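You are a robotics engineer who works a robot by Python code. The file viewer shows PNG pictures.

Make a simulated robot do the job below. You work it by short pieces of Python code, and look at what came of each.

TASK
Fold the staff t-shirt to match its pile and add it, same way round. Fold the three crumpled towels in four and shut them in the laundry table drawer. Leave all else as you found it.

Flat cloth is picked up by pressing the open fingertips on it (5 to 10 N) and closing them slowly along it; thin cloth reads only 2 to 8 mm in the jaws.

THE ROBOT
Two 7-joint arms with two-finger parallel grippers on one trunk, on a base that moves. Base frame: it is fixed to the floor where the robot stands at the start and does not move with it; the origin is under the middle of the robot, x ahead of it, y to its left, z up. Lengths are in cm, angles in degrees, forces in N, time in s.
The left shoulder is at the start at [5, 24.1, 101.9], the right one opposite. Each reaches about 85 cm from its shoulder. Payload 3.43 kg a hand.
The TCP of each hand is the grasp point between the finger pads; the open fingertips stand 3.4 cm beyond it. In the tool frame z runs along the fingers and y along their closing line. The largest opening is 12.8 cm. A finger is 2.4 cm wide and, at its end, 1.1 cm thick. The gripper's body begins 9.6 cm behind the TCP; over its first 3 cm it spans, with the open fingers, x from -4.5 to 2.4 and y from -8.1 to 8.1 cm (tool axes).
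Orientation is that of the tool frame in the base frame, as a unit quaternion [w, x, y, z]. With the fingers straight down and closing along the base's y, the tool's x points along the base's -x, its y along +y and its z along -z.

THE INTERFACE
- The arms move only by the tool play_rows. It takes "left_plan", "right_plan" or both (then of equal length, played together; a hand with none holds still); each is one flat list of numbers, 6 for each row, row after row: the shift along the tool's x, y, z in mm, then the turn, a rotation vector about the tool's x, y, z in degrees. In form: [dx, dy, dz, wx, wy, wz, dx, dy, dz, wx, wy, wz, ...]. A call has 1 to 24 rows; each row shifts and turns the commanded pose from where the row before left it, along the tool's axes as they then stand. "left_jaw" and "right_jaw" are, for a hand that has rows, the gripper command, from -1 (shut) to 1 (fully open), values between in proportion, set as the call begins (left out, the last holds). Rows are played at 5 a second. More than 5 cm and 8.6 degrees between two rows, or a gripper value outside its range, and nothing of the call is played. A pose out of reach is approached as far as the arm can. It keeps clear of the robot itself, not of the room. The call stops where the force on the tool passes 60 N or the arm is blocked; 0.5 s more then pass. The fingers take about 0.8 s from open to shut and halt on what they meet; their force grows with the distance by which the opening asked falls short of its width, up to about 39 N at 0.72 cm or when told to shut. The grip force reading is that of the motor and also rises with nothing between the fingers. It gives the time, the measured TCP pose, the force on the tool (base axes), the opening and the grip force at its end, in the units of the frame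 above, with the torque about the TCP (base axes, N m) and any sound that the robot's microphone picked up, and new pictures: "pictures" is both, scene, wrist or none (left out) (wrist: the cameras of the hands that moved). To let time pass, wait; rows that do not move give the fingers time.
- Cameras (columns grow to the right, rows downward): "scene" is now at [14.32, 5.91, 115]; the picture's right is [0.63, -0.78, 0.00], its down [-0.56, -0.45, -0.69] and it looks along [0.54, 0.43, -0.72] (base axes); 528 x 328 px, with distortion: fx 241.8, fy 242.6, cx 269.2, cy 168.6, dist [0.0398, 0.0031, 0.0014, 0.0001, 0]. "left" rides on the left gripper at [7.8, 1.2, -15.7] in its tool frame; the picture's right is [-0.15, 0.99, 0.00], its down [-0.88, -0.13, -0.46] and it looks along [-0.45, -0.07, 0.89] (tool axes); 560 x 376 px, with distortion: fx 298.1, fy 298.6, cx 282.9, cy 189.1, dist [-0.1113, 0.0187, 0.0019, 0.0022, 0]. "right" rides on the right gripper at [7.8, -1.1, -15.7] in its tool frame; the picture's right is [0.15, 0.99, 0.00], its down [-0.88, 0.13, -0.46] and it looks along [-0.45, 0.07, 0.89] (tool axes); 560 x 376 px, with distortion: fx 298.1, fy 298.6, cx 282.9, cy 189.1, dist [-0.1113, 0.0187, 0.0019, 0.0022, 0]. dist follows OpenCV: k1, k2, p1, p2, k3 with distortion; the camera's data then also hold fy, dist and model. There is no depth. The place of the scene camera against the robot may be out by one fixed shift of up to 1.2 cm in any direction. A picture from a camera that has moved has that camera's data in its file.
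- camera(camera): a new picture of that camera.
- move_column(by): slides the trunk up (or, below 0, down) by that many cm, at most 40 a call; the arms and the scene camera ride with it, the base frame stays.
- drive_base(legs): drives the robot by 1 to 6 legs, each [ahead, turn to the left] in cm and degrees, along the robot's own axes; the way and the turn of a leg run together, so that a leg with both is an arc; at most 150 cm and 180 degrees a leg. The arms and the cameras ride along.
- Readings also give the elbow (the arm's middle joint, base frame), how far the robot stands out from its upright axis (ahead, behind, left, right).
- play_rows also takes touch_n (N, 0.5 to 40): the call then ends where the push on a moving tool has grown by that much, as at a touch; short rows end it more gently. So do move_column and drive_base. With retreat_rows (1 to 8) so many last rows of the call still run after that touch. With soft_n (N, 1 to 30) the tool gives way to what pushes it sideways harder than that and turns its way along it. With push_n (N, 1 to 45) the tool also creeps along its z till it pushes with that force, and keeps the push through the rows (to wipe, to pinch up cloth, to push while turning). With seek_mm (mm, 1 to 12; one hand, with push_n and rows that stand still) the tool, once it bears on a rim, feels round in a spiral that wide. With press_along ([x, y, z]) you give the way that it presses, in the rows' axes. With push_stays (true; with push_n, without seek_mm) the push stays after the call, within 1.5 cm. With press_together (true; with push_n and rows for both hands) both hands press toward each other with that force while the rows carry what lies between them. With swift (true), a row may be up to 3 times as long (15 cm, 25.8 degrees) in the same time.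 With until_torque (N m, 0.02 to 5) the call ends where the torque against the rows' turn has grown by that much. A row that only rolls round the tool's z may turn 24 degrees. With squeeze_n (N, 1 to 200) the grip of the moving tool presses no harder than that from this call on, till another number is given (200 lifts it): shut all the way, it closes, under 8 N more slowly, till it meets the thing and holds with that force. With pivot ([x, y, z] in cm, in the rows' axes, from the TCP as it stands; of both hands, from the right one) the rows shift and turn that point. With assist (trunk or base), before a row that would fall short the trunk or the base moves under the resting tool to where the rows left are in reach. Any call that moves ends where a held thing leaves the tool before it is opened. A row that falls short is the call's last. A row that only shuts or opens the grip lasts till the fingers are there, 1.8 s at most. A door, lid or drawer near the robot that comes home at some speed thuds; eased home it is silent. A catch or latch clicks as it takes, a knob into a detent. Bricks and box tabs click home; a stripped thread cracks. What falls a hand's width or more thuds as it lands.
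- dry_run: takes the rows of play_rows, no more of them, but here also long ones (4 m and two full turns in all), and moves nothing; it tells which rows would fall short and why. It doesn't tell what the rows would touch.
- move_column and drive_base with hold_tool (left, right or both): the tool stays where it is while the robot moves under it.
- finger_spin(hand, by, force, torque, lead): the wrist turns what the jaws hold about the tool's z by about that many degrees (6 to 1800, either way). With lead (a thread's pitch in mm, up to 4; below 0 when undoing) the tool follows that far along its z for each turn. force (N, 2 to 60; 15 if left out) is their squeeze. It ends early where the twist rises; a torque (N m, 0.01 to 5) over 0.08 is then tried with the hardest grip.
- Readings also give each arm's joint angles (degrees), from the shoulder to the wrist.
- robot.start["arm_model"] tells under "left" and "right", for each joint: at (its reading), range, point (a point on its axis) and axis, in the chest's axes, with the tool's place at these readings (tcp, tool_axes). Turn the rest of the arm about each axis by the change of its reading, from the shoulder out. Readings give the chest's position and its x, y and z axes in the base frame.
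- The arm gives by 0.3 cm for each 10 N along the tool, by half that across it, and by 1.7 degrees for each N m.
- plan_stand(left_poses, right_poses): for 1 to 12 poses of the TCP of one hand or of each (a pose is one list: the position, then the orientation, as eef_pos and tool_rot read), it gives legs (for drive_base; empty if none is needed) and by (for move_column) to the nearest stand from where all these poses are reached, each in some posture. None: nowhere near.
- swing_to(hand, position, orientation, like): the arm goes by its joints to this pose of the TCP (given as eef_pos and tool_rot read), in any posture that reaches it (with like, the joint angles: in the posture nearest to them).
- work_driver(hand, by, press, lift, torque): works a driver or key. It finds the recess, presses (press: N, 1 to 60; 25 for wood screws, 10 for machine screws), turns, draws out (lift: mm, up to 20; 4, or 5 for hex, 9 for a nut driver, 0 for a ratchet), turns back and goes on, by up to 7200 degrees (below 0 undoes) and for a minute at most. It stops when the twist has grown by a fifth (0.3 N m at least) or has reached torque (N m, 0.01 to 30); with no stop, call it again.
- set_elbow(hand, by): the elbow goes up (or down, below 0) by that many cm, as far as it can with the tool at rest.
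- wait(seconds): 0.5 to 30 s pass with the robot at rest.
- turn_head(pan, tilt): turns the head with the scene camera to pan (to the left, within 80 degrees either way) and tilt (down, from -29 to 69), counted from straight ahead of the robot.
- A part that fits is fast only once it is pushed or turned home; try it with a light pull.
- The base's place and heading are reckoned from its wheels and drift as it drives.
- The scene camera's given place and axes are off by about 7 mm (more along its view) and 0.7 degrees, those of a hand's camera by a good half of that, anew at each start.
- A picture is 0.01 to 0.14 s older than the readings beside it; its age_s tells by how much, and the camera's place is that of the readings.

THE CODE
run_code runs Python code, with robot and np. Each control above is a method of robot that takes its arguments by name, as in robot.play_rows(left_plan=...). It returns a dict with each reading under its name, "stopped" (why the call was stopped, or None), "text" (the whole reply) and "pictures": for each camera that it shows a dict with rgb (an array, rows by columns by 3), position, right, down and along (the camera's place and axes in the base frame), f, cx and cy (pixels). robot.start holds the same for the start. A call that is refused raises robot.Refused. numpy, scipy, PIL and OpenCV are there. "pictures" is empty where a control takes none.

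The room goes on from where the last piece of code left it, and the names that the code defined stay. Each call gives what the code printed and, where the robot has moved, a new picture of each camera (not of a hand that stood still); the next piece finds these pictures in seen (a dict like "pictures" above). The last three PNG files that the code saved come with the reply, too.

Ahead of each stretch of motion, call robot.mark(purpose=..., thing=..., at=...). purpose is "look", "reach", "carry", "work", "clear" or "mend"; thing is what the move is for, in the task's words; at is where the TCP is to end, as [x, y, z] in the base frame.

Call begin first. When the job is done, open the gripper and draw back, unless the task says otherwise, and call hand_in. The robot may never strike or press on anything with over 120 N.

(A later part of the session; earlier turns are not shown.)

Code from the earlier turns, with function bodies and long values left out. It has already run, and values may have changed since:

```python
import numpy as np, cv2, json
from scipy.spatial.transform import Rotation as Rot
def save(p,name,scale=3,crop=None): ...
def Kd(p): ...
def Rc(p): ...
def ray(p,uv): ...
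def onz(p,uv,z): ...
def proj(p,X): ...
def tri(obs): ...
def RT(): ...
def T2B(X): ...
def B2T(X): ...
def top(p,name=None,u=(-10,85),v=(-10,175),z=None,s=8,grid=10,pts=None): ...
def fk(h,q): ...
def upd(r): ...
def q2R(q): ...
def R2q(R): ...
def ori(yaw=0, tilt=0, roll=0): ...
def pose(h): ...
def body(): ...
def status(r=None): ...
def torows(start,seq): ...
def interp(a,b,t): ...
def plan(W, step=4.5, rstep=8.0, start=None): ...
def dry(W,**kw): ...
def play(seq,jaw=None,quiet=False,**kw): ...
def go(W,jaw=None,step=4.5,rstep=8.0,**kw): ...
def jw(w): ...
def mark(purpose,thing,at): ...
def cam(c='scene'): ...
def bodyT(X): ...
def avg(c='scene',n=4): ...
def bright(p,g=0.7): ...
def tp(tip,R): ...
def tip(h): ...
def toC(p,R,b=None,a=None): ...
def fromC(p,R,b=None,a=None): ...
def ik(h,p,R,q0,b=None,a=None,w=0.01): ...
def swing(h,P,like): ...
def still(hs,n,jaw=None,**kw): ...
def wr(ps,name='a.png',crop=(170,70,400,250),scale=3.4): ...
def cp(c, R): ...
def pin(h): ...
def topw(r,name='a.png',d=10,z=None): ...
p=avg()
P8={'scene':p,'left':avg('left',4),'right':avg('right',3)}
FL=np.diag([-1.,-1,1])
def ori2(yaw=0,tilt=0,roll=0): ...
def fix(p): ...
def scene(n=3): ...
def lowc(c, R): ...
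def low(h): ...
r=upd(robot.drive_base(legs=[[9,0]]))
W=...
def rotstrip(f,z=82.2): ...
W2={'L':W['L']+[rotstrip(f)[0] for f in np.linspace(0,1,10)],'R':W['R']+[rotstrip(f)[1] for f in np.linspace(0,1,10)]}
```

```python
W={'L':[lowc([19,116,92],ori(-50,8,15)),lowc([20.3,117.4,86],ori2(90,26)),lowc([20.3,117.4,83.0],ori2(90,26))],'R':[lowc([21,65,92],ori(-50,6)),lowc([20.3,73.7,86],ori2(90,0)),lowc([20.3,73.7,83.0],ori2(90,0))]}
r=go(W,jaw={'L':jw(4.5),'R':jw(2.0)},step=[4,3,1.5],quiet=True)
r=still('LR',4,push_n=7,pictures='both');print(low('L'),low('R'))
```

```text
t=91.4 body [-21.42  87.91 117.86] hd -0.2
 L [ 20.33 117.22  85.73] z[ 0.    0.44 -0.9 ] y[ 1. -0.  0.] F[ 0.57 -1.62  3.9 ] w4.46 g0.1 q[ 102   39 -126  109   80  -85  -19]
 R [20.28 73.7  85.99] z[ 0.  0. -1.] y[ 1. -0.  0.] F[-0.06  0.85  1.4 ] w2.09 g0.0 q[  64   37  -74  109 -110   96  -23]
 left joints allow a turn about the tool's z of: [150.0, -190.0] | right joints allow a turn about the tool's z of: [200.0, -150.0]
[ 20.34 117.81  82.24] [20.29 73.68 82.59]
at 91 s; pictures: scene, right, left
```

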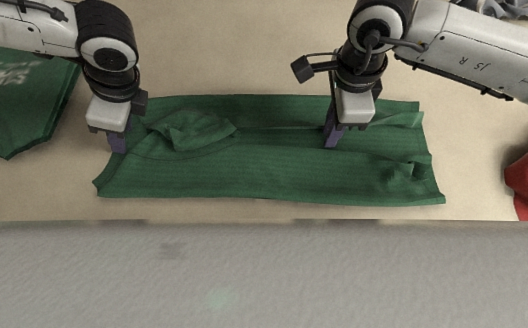

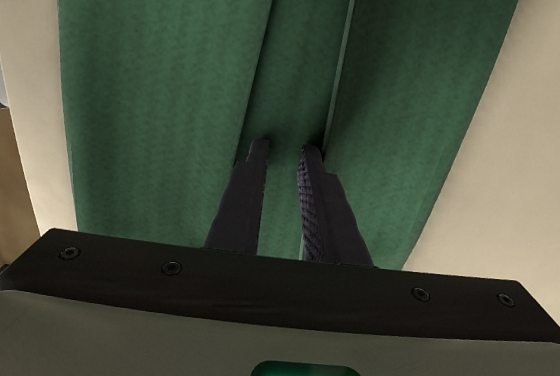

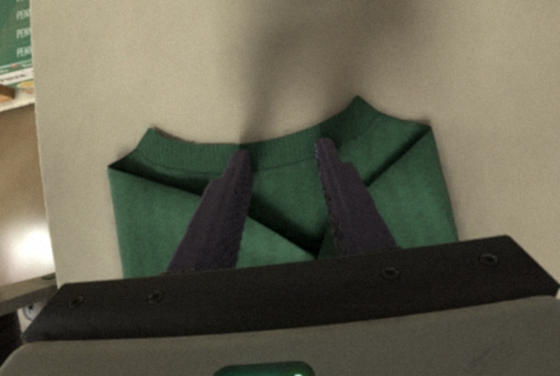

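```python
mark('work','staff t-shirt',rotstrip(1)[0][0])
def rotstrip(f,zl=82.24,zr=82.35):
    a=-90*f;c=np.array([20.3,95.75])*(1-f)+np.array([26.8,92.])*f
    d=np.array([-np.sin(np.radians(a)),np.cos(np.radians(a))])
    return lowc(np.r_[c+d*(22.05+.1*f),zl],ori2(90+a,26)),lowc(np.r_[c-d*(22.05+.1*f),zr],ori2(90+a,0))
fs=[0,0,0]+list(np.linspace(0,0.36,9)[1:])
r=play({'L':[rotstrip(f)[0] for f in fs],'R':[rotstrip(f)[1] for f in fs]},push_n=7,pictures='both');print(low('L'),low('R'))
top(bright(fix(r['pictures']['scene'])),'b.png',u=(-10,65),v=(40,140),s=13)
```

```text
t=94.1 body [-21.42  87.91 117.85] hd -0.2
 L [ 34.16 112.77  85.74] z[ 0.23  0.37 -0.9 ] y[ 0.85 -0.53 -0.  ] F[-2.12  1.66  6.4 ] w4.44 g0.0 q[  97   27 -122   87   75  -75  -58]
 R [10.99 75.67 85.62] z[ 0.01  0.   -1.  ] y[ 0.85 -0.53  0.  ] F[ 2.74 -1.32  7.8 ] w1.99 g0.1 q[  56   38  -73  127 -114  101   24]
 left joints allow a turn about the tool's z of: [110.0, -240.0] | right joints allow a turn about the tool's z of: [150.0, -200.0]
[ 34.47 113.27  82.25] [10.98 75.64 82.22]
at 95 s; pictures: scene, right, left, b.png
```

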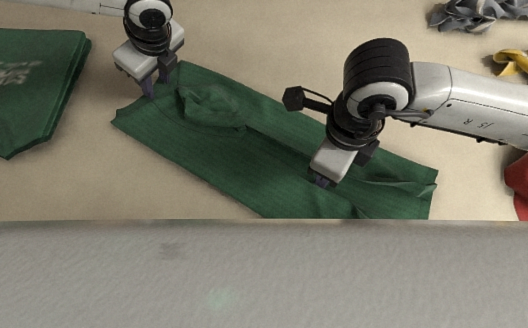

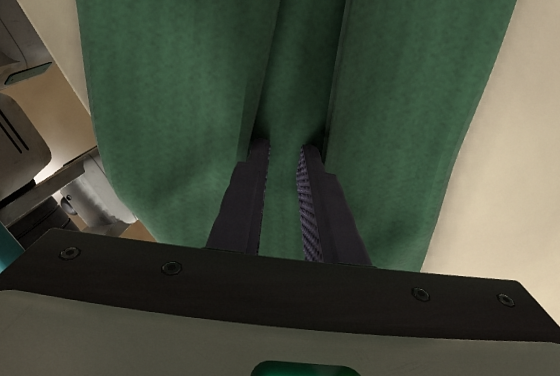

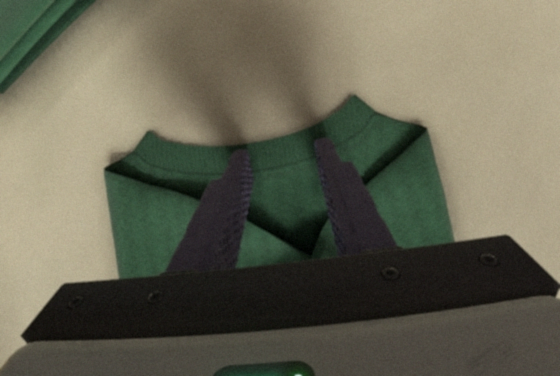

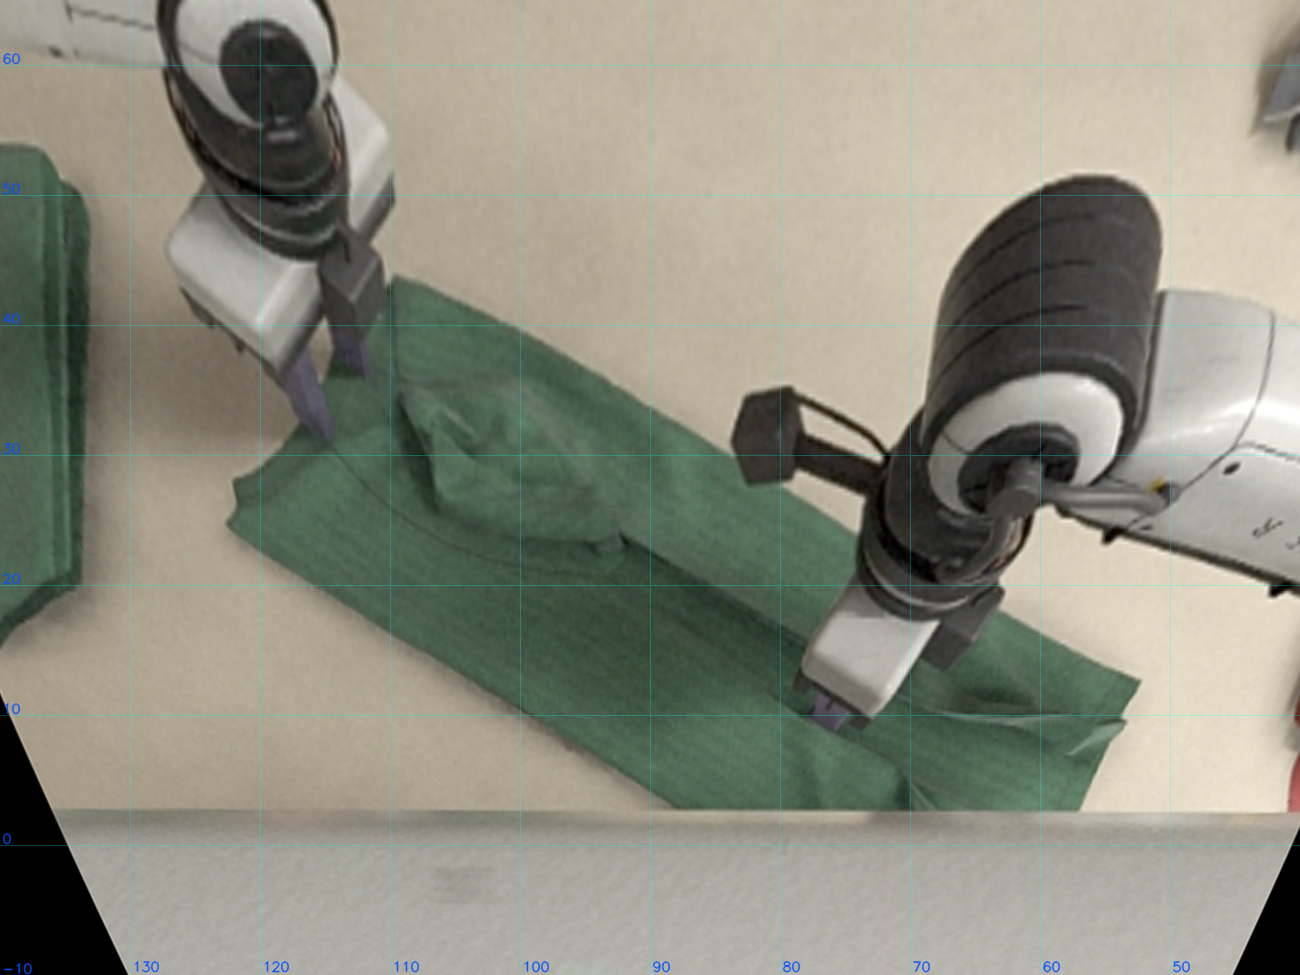

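```python
fs=list(np.linspace(0.36,1,17)[1:])
r=play({'L':[rotstrip(f,82.25,82.24)[0] for f in fs],'R':[rotstrip(f,82.25,82.24)[1] for f in fs]},push_n=6,pictures='both');print(low('L'),low('R'))
top(bright(fix(r['pictures']['scene'])),'b.png',u=(-10,65),v=(40,140),s=13)
```

```text
t=99.1 body [-21.42  87.91 117.85] hd -0.2
 L [48.26 91.97 85.76] z[ 0.44  0.   -0.9 ] y[ 0. -1. -0.] F[0.9  2.03 5.2 ] w4.44 g0.1 q[  84   -2 -107   38   80  -56 -132]
 R [ 4.51 92.07 85.64] z[-0.01 -0.   -1.  ] y[-0. -1.  0.] F[-0.51 -2.46  3.9 ] w1.99 g0.0 q[  48    2  -75  115 -126  116   98]
 left joints allow a turn about the tool's z of: [40.0, -310.0] | right joints allow a turn about the tool's z of: [70.0, -280.0]
[48.87 91.97 82.27] [ 4.58 92.05 82.24]
at 100 s; pictures: scene, right, left, b.png
```

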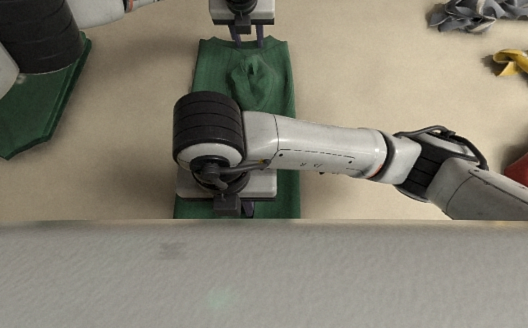

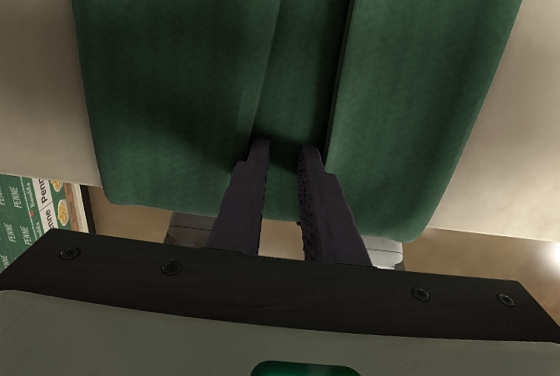

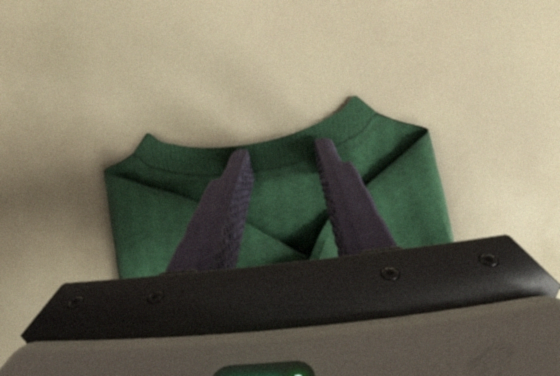

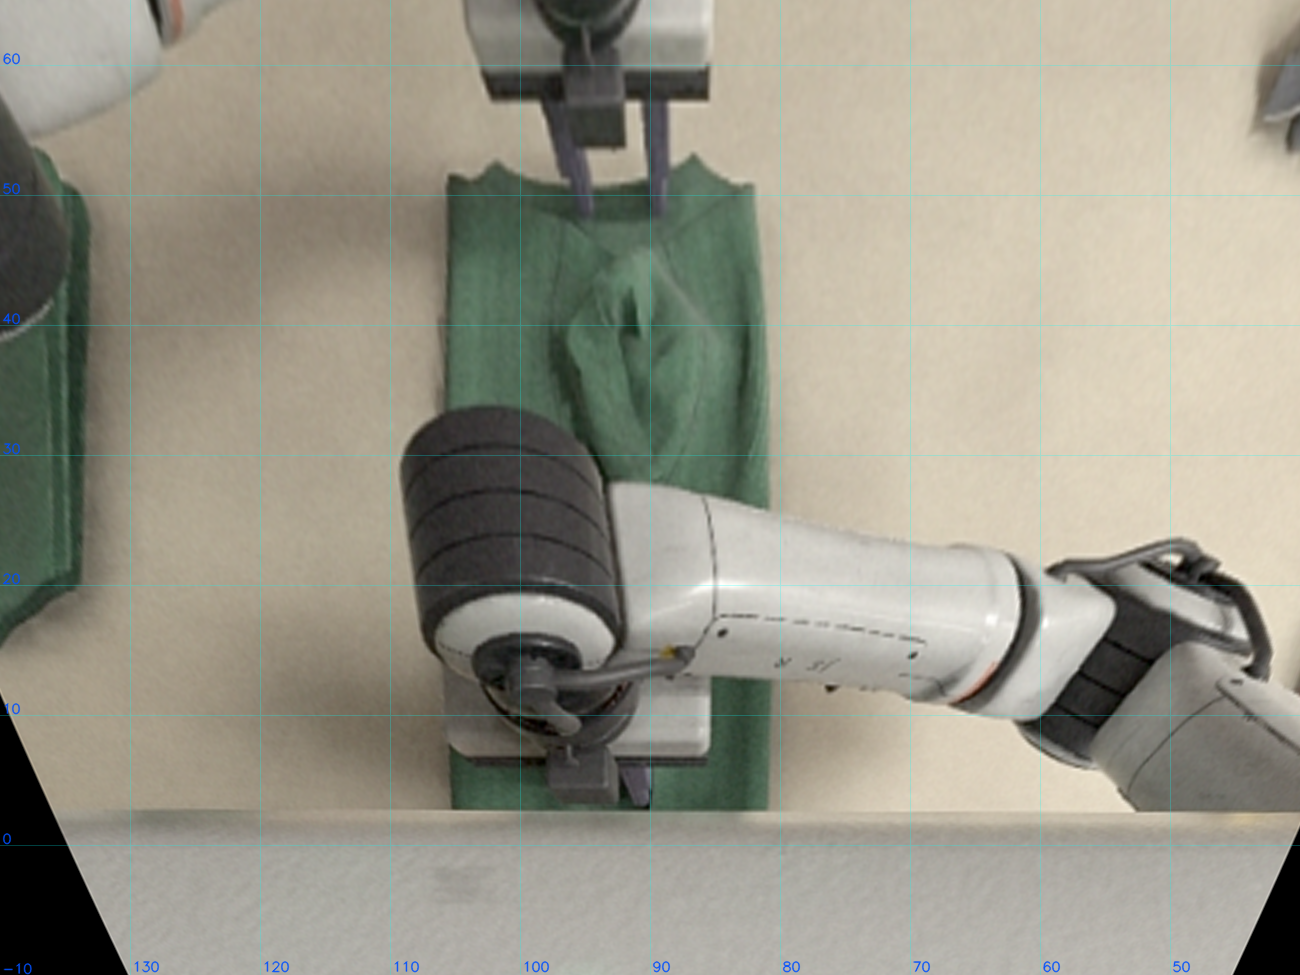

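```python
mark('work','staff t-shirt',[33,105,86])
RLw=ori2(90,-15);RRw=ori2(0,0)
W={'L':[lowc([48,93,87],ori2(8,22)),lowc([38,99,88],ori2(70,-8)),lowc([33.5,99.6,85],RLw),lowc([33.5,99.6,82.9],RLw)],
   'R':[lowc([5.5,91,86.5],RRw),lowc([24,84,88],RRw),lowc([33,83.8,85.5],RRw),lowc([33,83.8,82.9],RRw)]}
dry(W)
r=go(W,jaw={'L':1,'R':-1},step=[3,4,3,1.2],quiet=True)
r=still('LR',4,push_n=5,pictures='both');print(low('L'),low('R'))
```

```text
DRY: every row is in reach
t=105.2 body [-21.41  87.91 117.83] hd -0.2
 L [33.48 99.33 86.02] z[-0.   -0.26 -0.97] y[ 1. -0. -0.] F[1.3 1.6 4.2] w12.80 g0.1 q[ 84  28 -97  74  98 -69 -47]
 R [33.11 83.76 85.85] z[ 0. -0. -1.] y[ 0. -1.  0.] F[ 0.19 -0.06  2.9 ] w0.00 g9.4 q[  75    9  -80   63 -107   90   53]
 left joints allow a turn about the tool's z of: [120.0, -220.0] | right joints allow a turn about the tool's z of: [120.0, -220.0]
[33.47 99.42 82.48] [33.09 83.76 82.45]
at 106 s; pictures: scene, right, left
```

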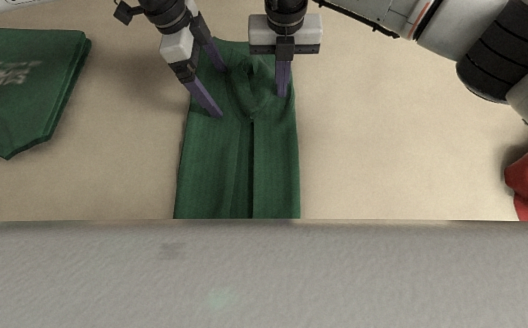

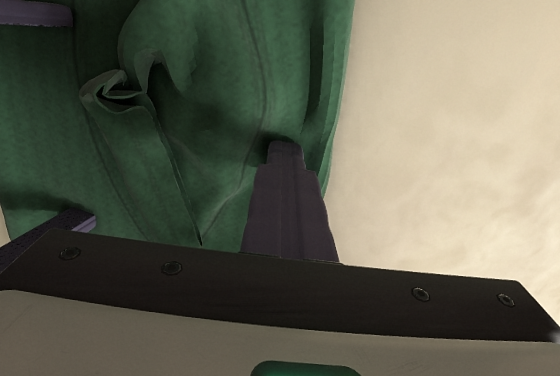

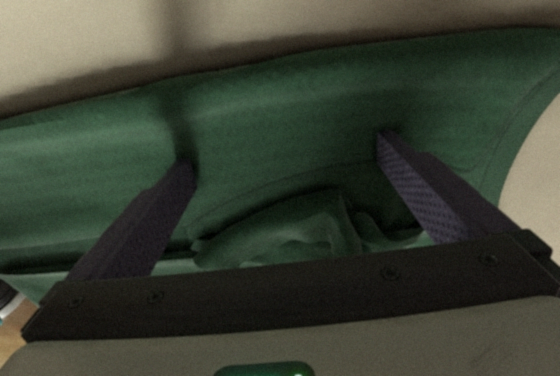

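```python
top(bright(fix(seen['scene'])),'a.png',u=(0,60),v=(65,120),s=14,grid=5)
W={'L':[lowc([33.5,99.4,82.45],RLw)]*2+[lowc([33.5,104.6,82.45],RLw)],'R':[lowc([33.1,83.8,82.42],RRw)]*2+[lowc([33.1,82.8,82.42],RRw)]}
r=go(W,step=0.7,push_n=5,pictures='both');print(low('L'),low('R'))
top(bright(fix(r['pictures']['scene'])),'b.png',u=(0,60),v=(65,120),s=14,grid=5)
```

```text
t=108.5 body [-21.42  87.91 117.82] hd -0.2
 L [ 33.55 103.77  85.94] z[ 0.   -0.28 -0.96] y[ 1.   -0.01  0.  ] F[ 1.12 -8.34 11.1 ] w12.78 g0.2 q[ 82  35 -95  75  99 -69 -53]
 R [33.01 83.19 85.81] z[-0.    0.01 -1.  ] y[ 0.   -1.   -0.01] F[1.3  5.56 5.3 ] w0.00 g9.0 q[  75   10  -80   64 -106   89   52]
 left joints allow a turn about the tool's z of: [120.0, -230.0] | right joints allow a turn about the tool's z of: [120.0, -220.0]
[ 33.56 103.79  82.4 ] [33.01 83.23 82.41]
at 109 s; pictures: scene, right, left, a.png, b.png
```

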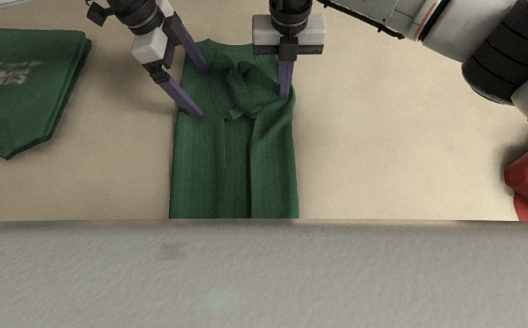

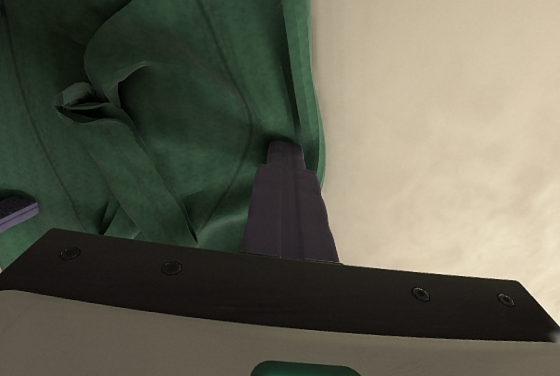

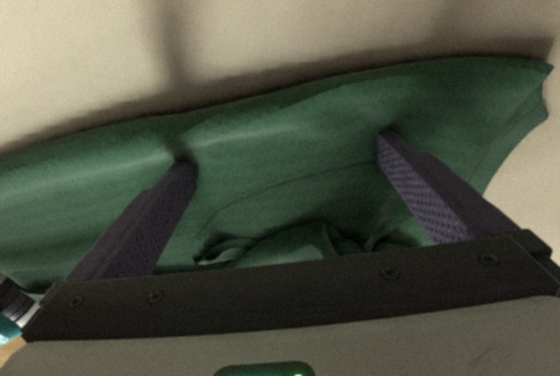

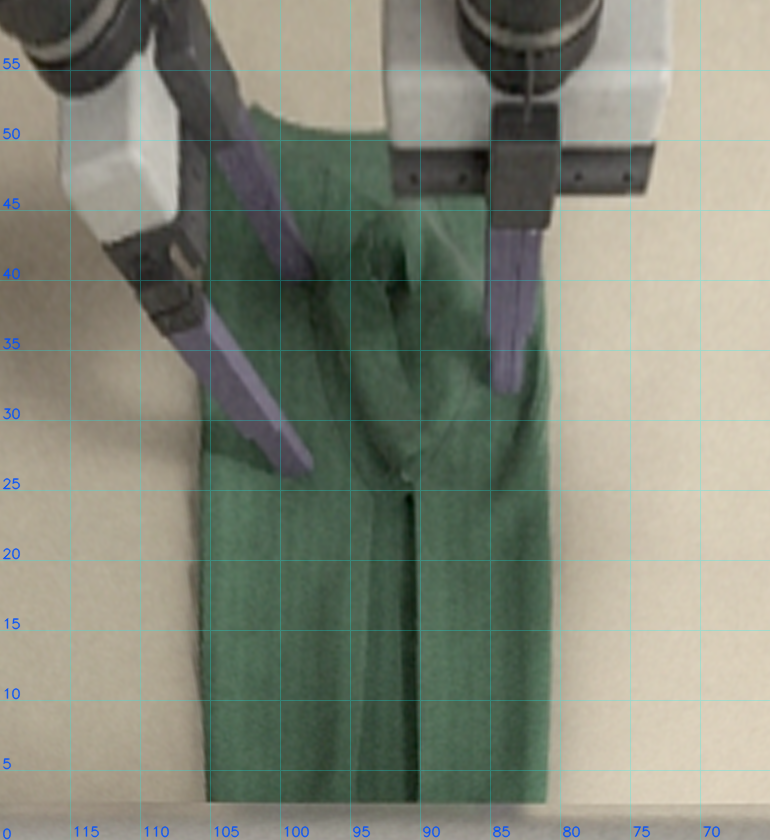

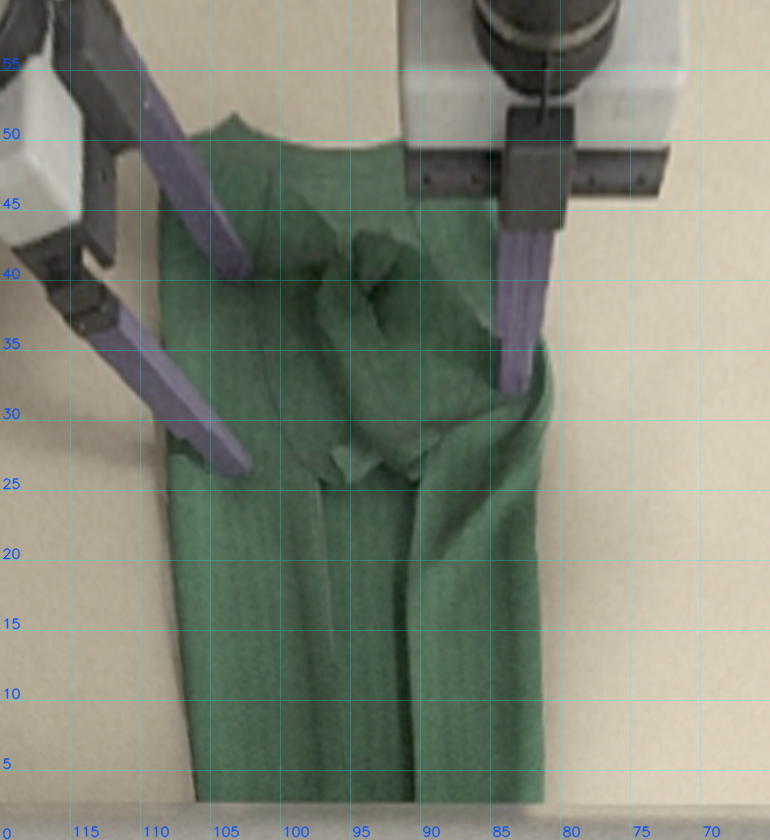

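```python
mark('reach','staff t-shirt',[48,105,88])
W={'L':[lowc([33.5,105.2,82.5],RLw),lowc([33.5,106,83.2],RLw),lowc([36,106,87],ori2(75,-8)),lowc([46.5,106,88.5],ori2(0,18))],
   'R':[lowc([33.1,83.0,82.35],RRw),lowc([33.1,83.0,83.2],RRw),lowc([36,83.5,87],RRw),lowc([46.5,84,88.5],ori2(0,18))]}
dry(W)
r=go(W,jaw={'L':1,'R':-1},step=[.5,.6,3,4],pictures='both') if False else None
seq=plan(W,step=[.5,.6,3,4]);n0=len(plan({h:W[h][:3] for h in W},step=[.5,.6,3])['L'])
r=play({h:seq[h][:n0] for h in seq},quiet=True)
r=play({h:seq[h][n0:] for h in seq},jaw={'L':jw(3.2),'R':jw(3.2)},pictures='both')
top(bright(fix(r['pictures']['scene'])),'b.png',u=(0,60),v=(65,120),s=14,grid=5)
topw(r,z=82.3)
```

```text
DRY: every row is in reach
t=114.8 body [-21.42  87.91 117.97] hd -0.2
 L [ 46.39 105.98  92.02] z[ 0.31  0.   -0.95] y[-0.01 -1.   -0.  ] F[ 0.59  0.24 -1.3 ] w9.50 g0.0 q[  90   21  -98   56   83  -69 -143]
 R [46.39 83.99 92.08] z[ 0.31 -0.   -0.95] y[ 0. -1.  0.] F[-0.2  1.1 -2.5] w3.20 g0.1 q[  84   -2  -81   37 -113   76   39]
 left joints allow a turn about the tool's z of: [30.0, -320.0] | right joints allow a turn about the tool's z of: [140.0, -210.0]
at 115 s; pictures: scene, right, left, b.png, a.png
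```

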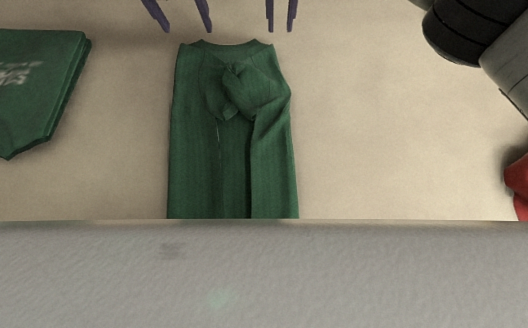

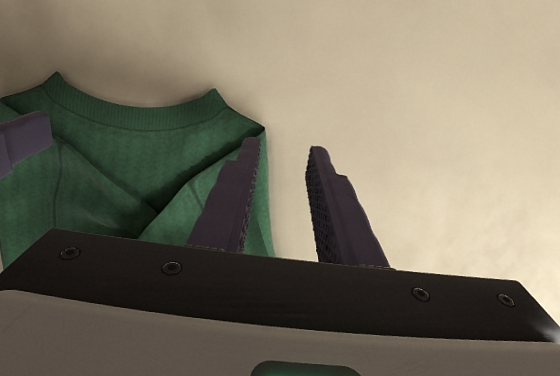

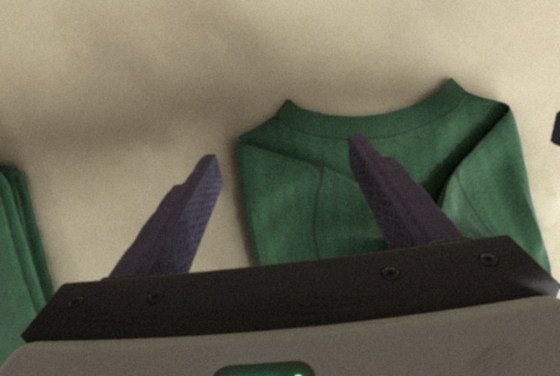

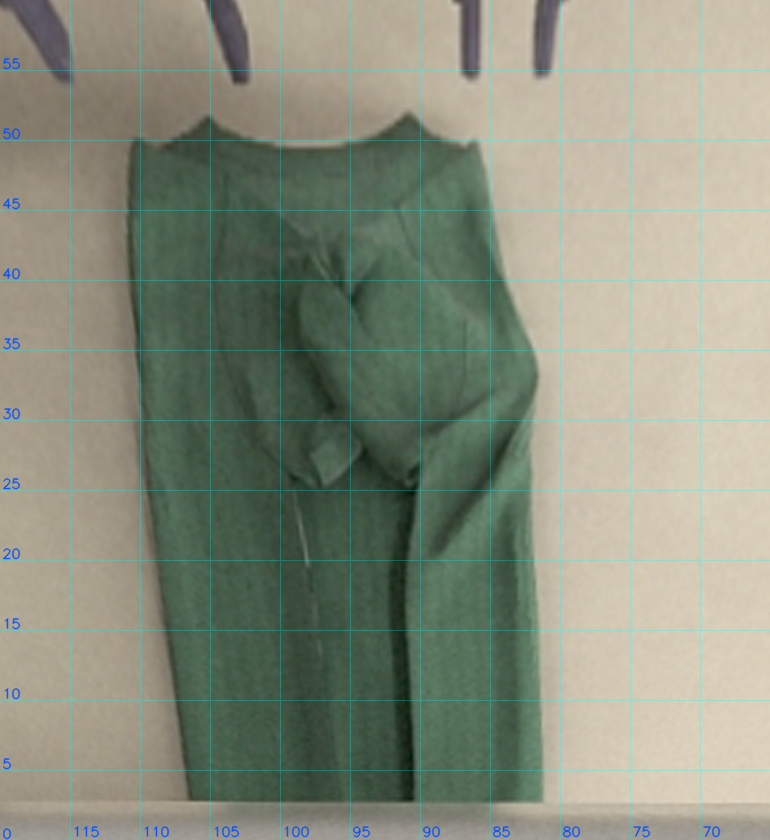

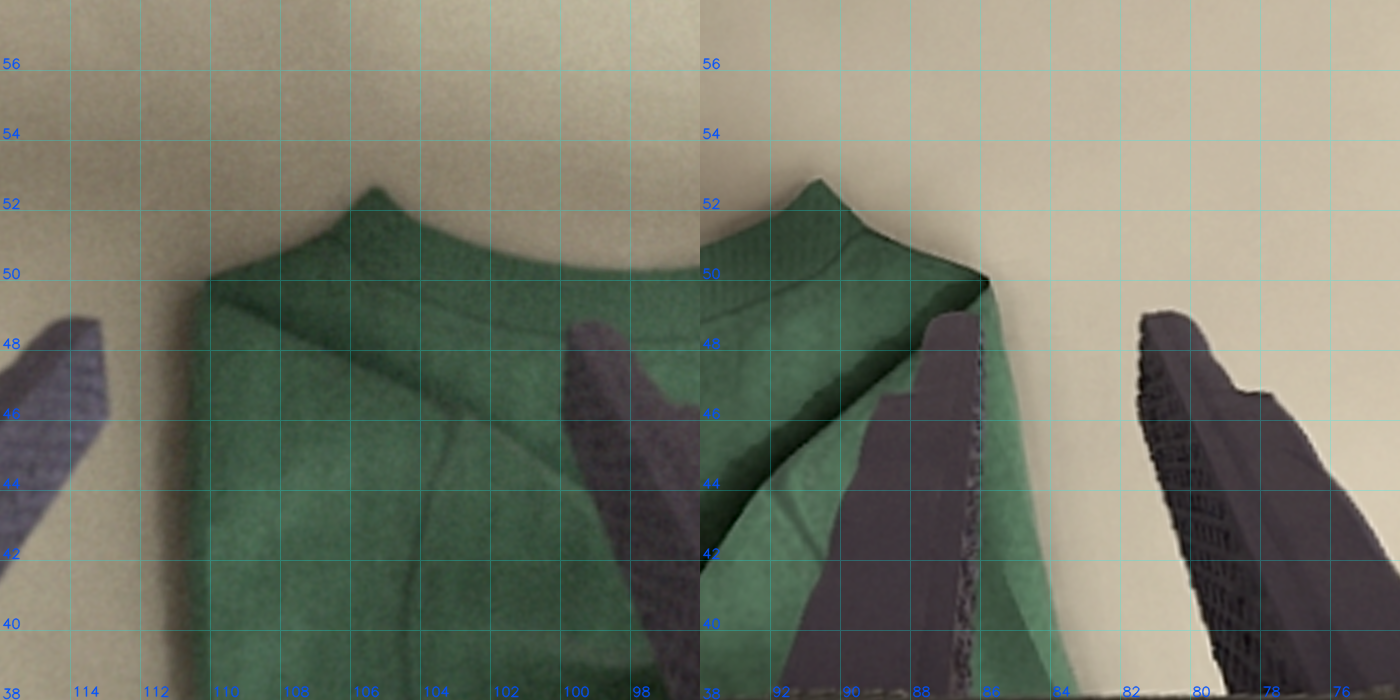

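```python
RL=ori2(-6,22);RR=ori2(10,27)
W={'L':[lowc([47.6,107.2,85],RL),lowc([47.7,107.2,83],RL)],'R':[lowc([47.4,88.5,85],RR),lowc([47.6,88.6,83],RR)]}
dry(W)
r=go(W,jaw={'L':jw(3.4),'R':jw(3.4)},step=[2,1.2],quiet=True)
r=still('LR',4,push_n=6,pictures='wrist');print(low('L'),low('R'))
wr([r['pictures']['left'],r['pictures']['right']])
```

```text
DRY: every row is in reach
t=120.5 body [-21.43  87.91 118.21] hd -0.2
 L [ 47.6  107.24  86.03] z[ 0.37 -0.04 -0.93] y[-0.1 -1.   0. ] F[-0.65 -0.44  6.6 ] w3.23 g0.0 q[  83   22  -99   53   81  -58 -150]
 R [47.41 88.63 85.85] z[ 0.45  0.08 -0.89] y[ 0.17 -0.99  0.  ] F[0.31 1.06 4.9 ] w3.40 g0.0 q[  76   -5  -85   37 -119   60   37]
 left joints allow a turn about the tool's z of: [20.0, -330.0] | right joints allow a turn about the tool's z of: [140.0, -210.0]
[ 47.94 107.2   82.5 ] [48.07 88.74 82.37]
at 120 s; pictures: scene, right, left, a.png
```

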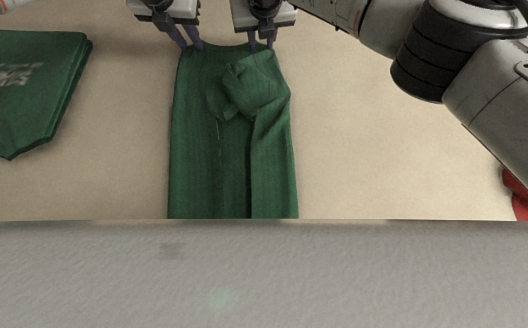

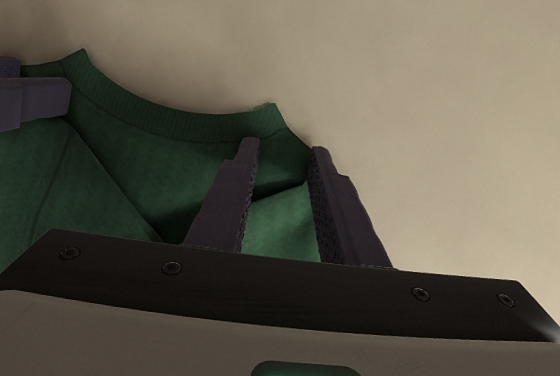

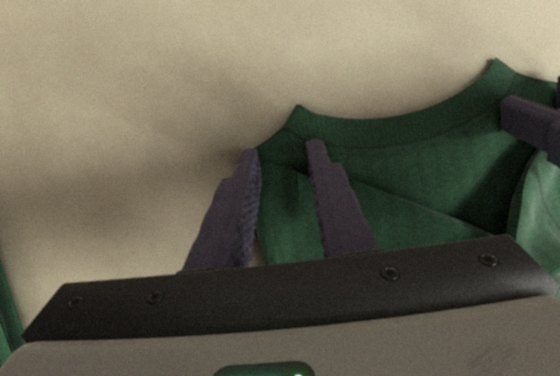

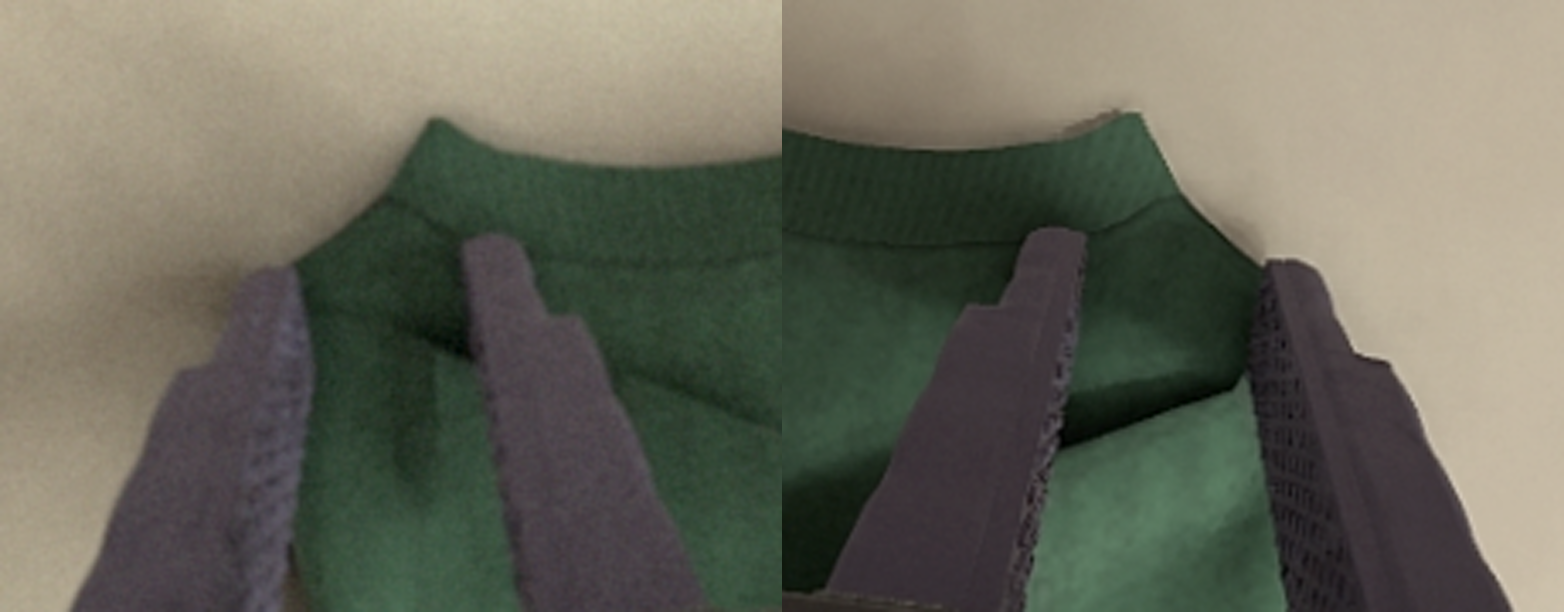

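```python
mark('work','staff t-shirt',pose('L')[0])
pl,Rl=pose('L');pr,Rr=pose('R')
ks=[0,0,.15,.3,.45,.6,.7,.7]
r=play({'L':[(pl+[0,-k,0],Rl) for k in ks],'R':[(pr+[0,k,0],Rr) for k in ks]},jaw={'L':-1,'R':-1},push_n=6,squeeze_n=10,pictures='wrist')
wr([r['pictures']['left'],r['pictures']['right']]);print(low('L'),low('R'))
```

```text
t=124.5 body [-21.41  87.91 118.2 ] hd -0.2
 L [ 47.77 106.65  86.01] z[ 0.38 -0.04 -0.93] y[-0.1  -0.99  0.  ] F[1.   2.73 6.2 ] w0.20 g12.7 q[  83   21  -98   52   80  -58 -150]
 R [47.66 89.21 85.82] z[ 0.46  0.08 -0.89] y[ 0.17 -0.99  0.  ] F[ 0.42 -1.79  6.6 ] w0.34 g9.9 q[  76   -7  -85   34 -119   59   36]
 left joints allow a turn about the tool's z of: [20.0, -330.0] | right joints allow a turn about the tool's z of: [140.0, -210.0]
[ 48.13 106.61  82.48] [48.35 89.32 82.34]
at 124 s; pictures: scene, right, left, a.png
```

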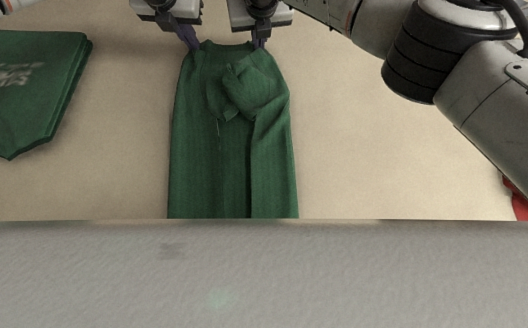

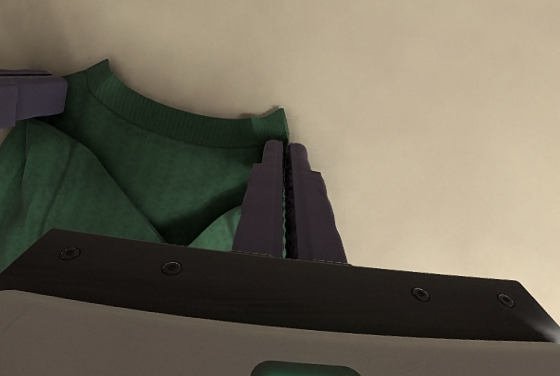

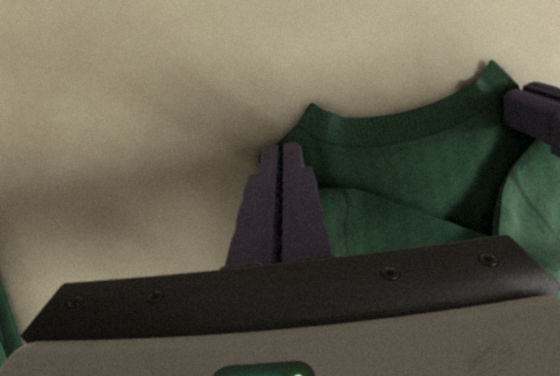

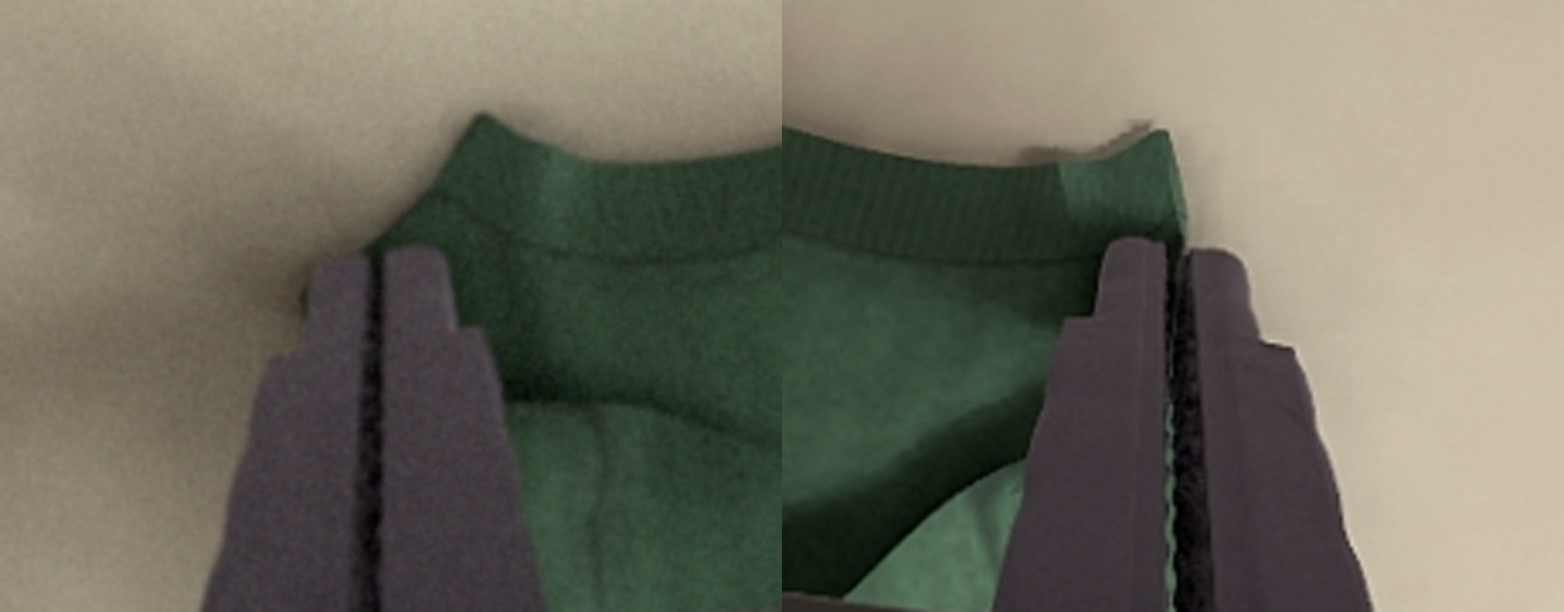

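```python
status()
mark('work','staff t-shirt',[40,104,115])
W={'L':[lowc([48,106.2,85],ori2(-6,25)),lowc([47.5,105.7,89.5],ori2(-7,30))],'R':[lowc([48,89.0,85],ori2(9,28)),lowc([47.5,88.5,89.5],ori2(8,30))]}
r=go(W,step=1.5,pictures='both')
wr([r['pictures']['left'],r['pictures']['right']],crop=(100,40,480,260),scale=2.1);save(bright(r['pictures']['scene']),'b.png',4,(110,0,380,225))
```

```text
t=124.5 body [-21.41  87.91 118.2 ] hd -0.2
 L [ 47.77 106.65  86.01] z[ 0.38 -0.04 -0.93] y[-0.1  -0.99  0.  ] F[1.   2.73 6.2 ] w0.20 g12.7 q[  83   21  -98   52   80  -58 -150]
 R [47.66 89.21 85.82] z[ 0.46  0.08 -0.89] y[ 0.17 -0.99  0.  ] F[ 0.42 -1.79  6.6 ] w0.34 g9.9 q[  76   -7  -85   34 -119   59   36]
t=126.1 body [-21.42  87.91 118.2 ] hd -0.2
 L [ 46.64 105.65  92.36] z[ 0.49 -0.07 -0.87] y[-0.12 -0.99  0.01] F[ 2.05  0.24 -1.  ] w0.20 g11.7 q[  89   29  -98   71   72  -58 -138]
 R [46.69 88.46 92.42] z[ 0.48  0.07 -0.87] y[ 0.14 -0.99 -0.  ] F[ 1.4  2.3 -2.8] w0.33 g9.4 q[  82    1  -85   51 -120   67   46]
 left joints allow a turn about the tool's z of: [30.0, -360.0] | right joints allow a turn about the tool's z of: [140.0, -220.0]
at 127 s; pictures: scene, right, left, a.png, b.png
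```

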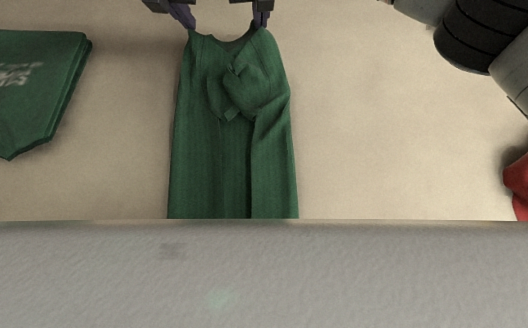

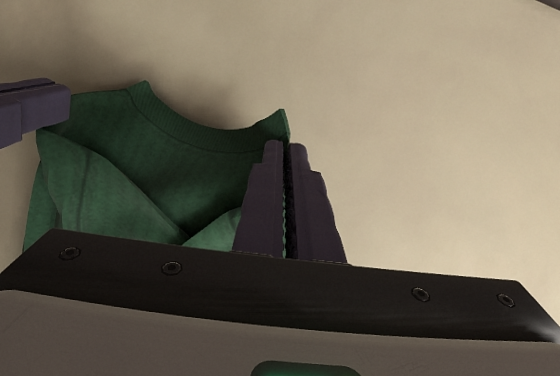

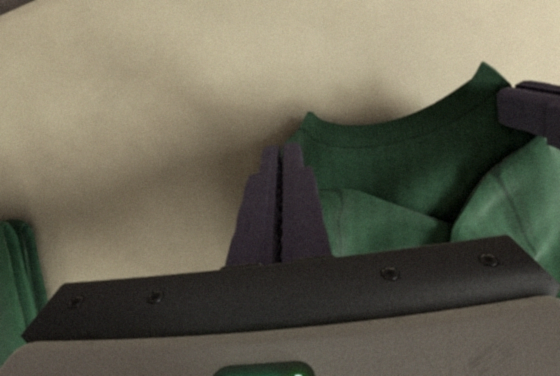

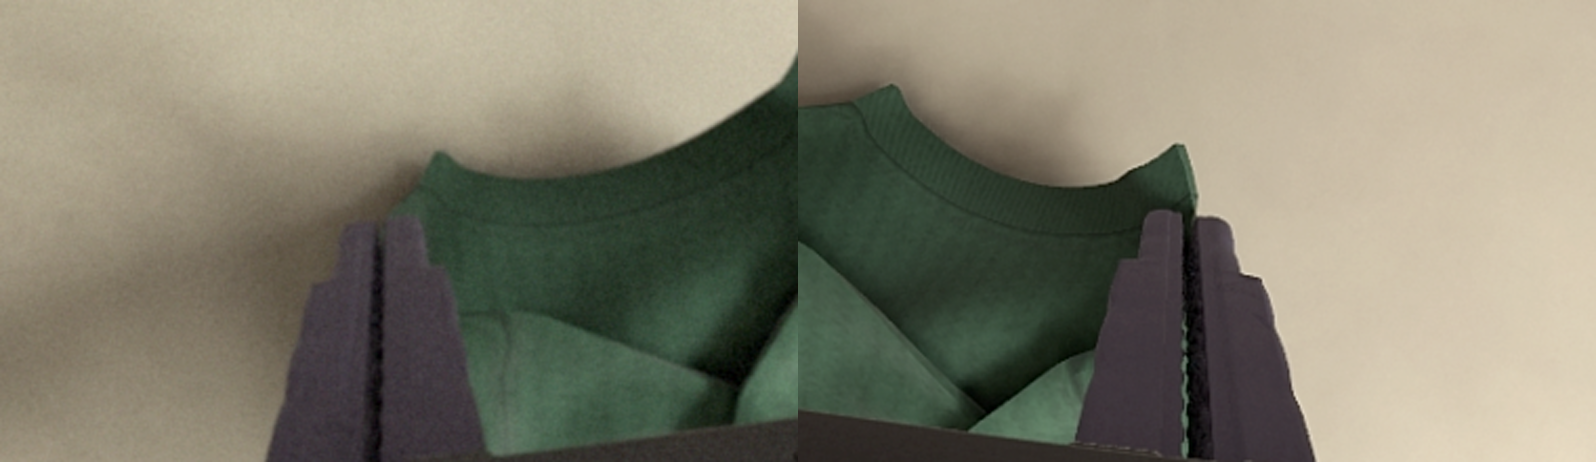

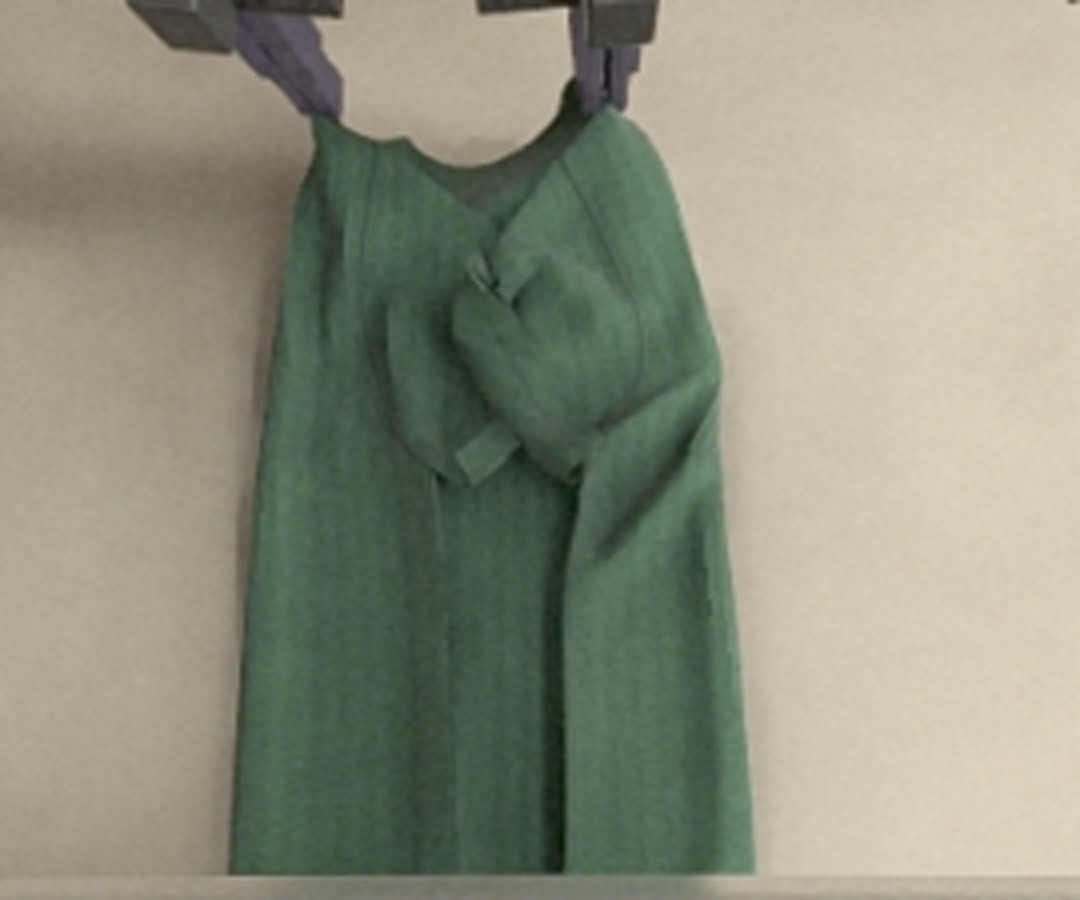

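```python
W={'L':[lowc([46,106,100],ori2(-8,38)),lowc([41,105.6,111.5],ori2(-10,46))],'R':[lowc([46,86.5,100],ori2(8,38)),lowc([41,85.9,111.5],ori2(10,46))]}
dry(W)
r=go(W,step=2.5,quiet=True)
r=upd(robot.drive_base(legs=[[-13,0]]));status(r);print(low('L'),low('R'))
save(bright(r['pictures']['scene']),'b.png',4,(110,0,380,225))
```

```text
DRY: every row is in reach
t=131.1 body [-34.55  88.01 117.87] hd 0.0
 L [ 26.49 105.95 114.54] z[ 0.71 -0.12 -0.7 ] y[-0.17 -0.98 -0.  ] F[ 3.45  0.04 -1.8 ] w0.20 g11.9 q[ 110   45  -92  102   71  -69 -128]
 R [ 26.32  85.55 114.5 ] z[ 0.71  0.12 -0.69] y[ 0.17 -0.98 -0.  ] F[ 1.78  2.19 -3.3 ] w0.33 g9.2 q[  98   20  -77   93 -122   83   62]
[ 28.2  105.66 111.45] [ 28.06  85.86 111.43]
at 131 s; pictures: scene, right, left, b.png
```

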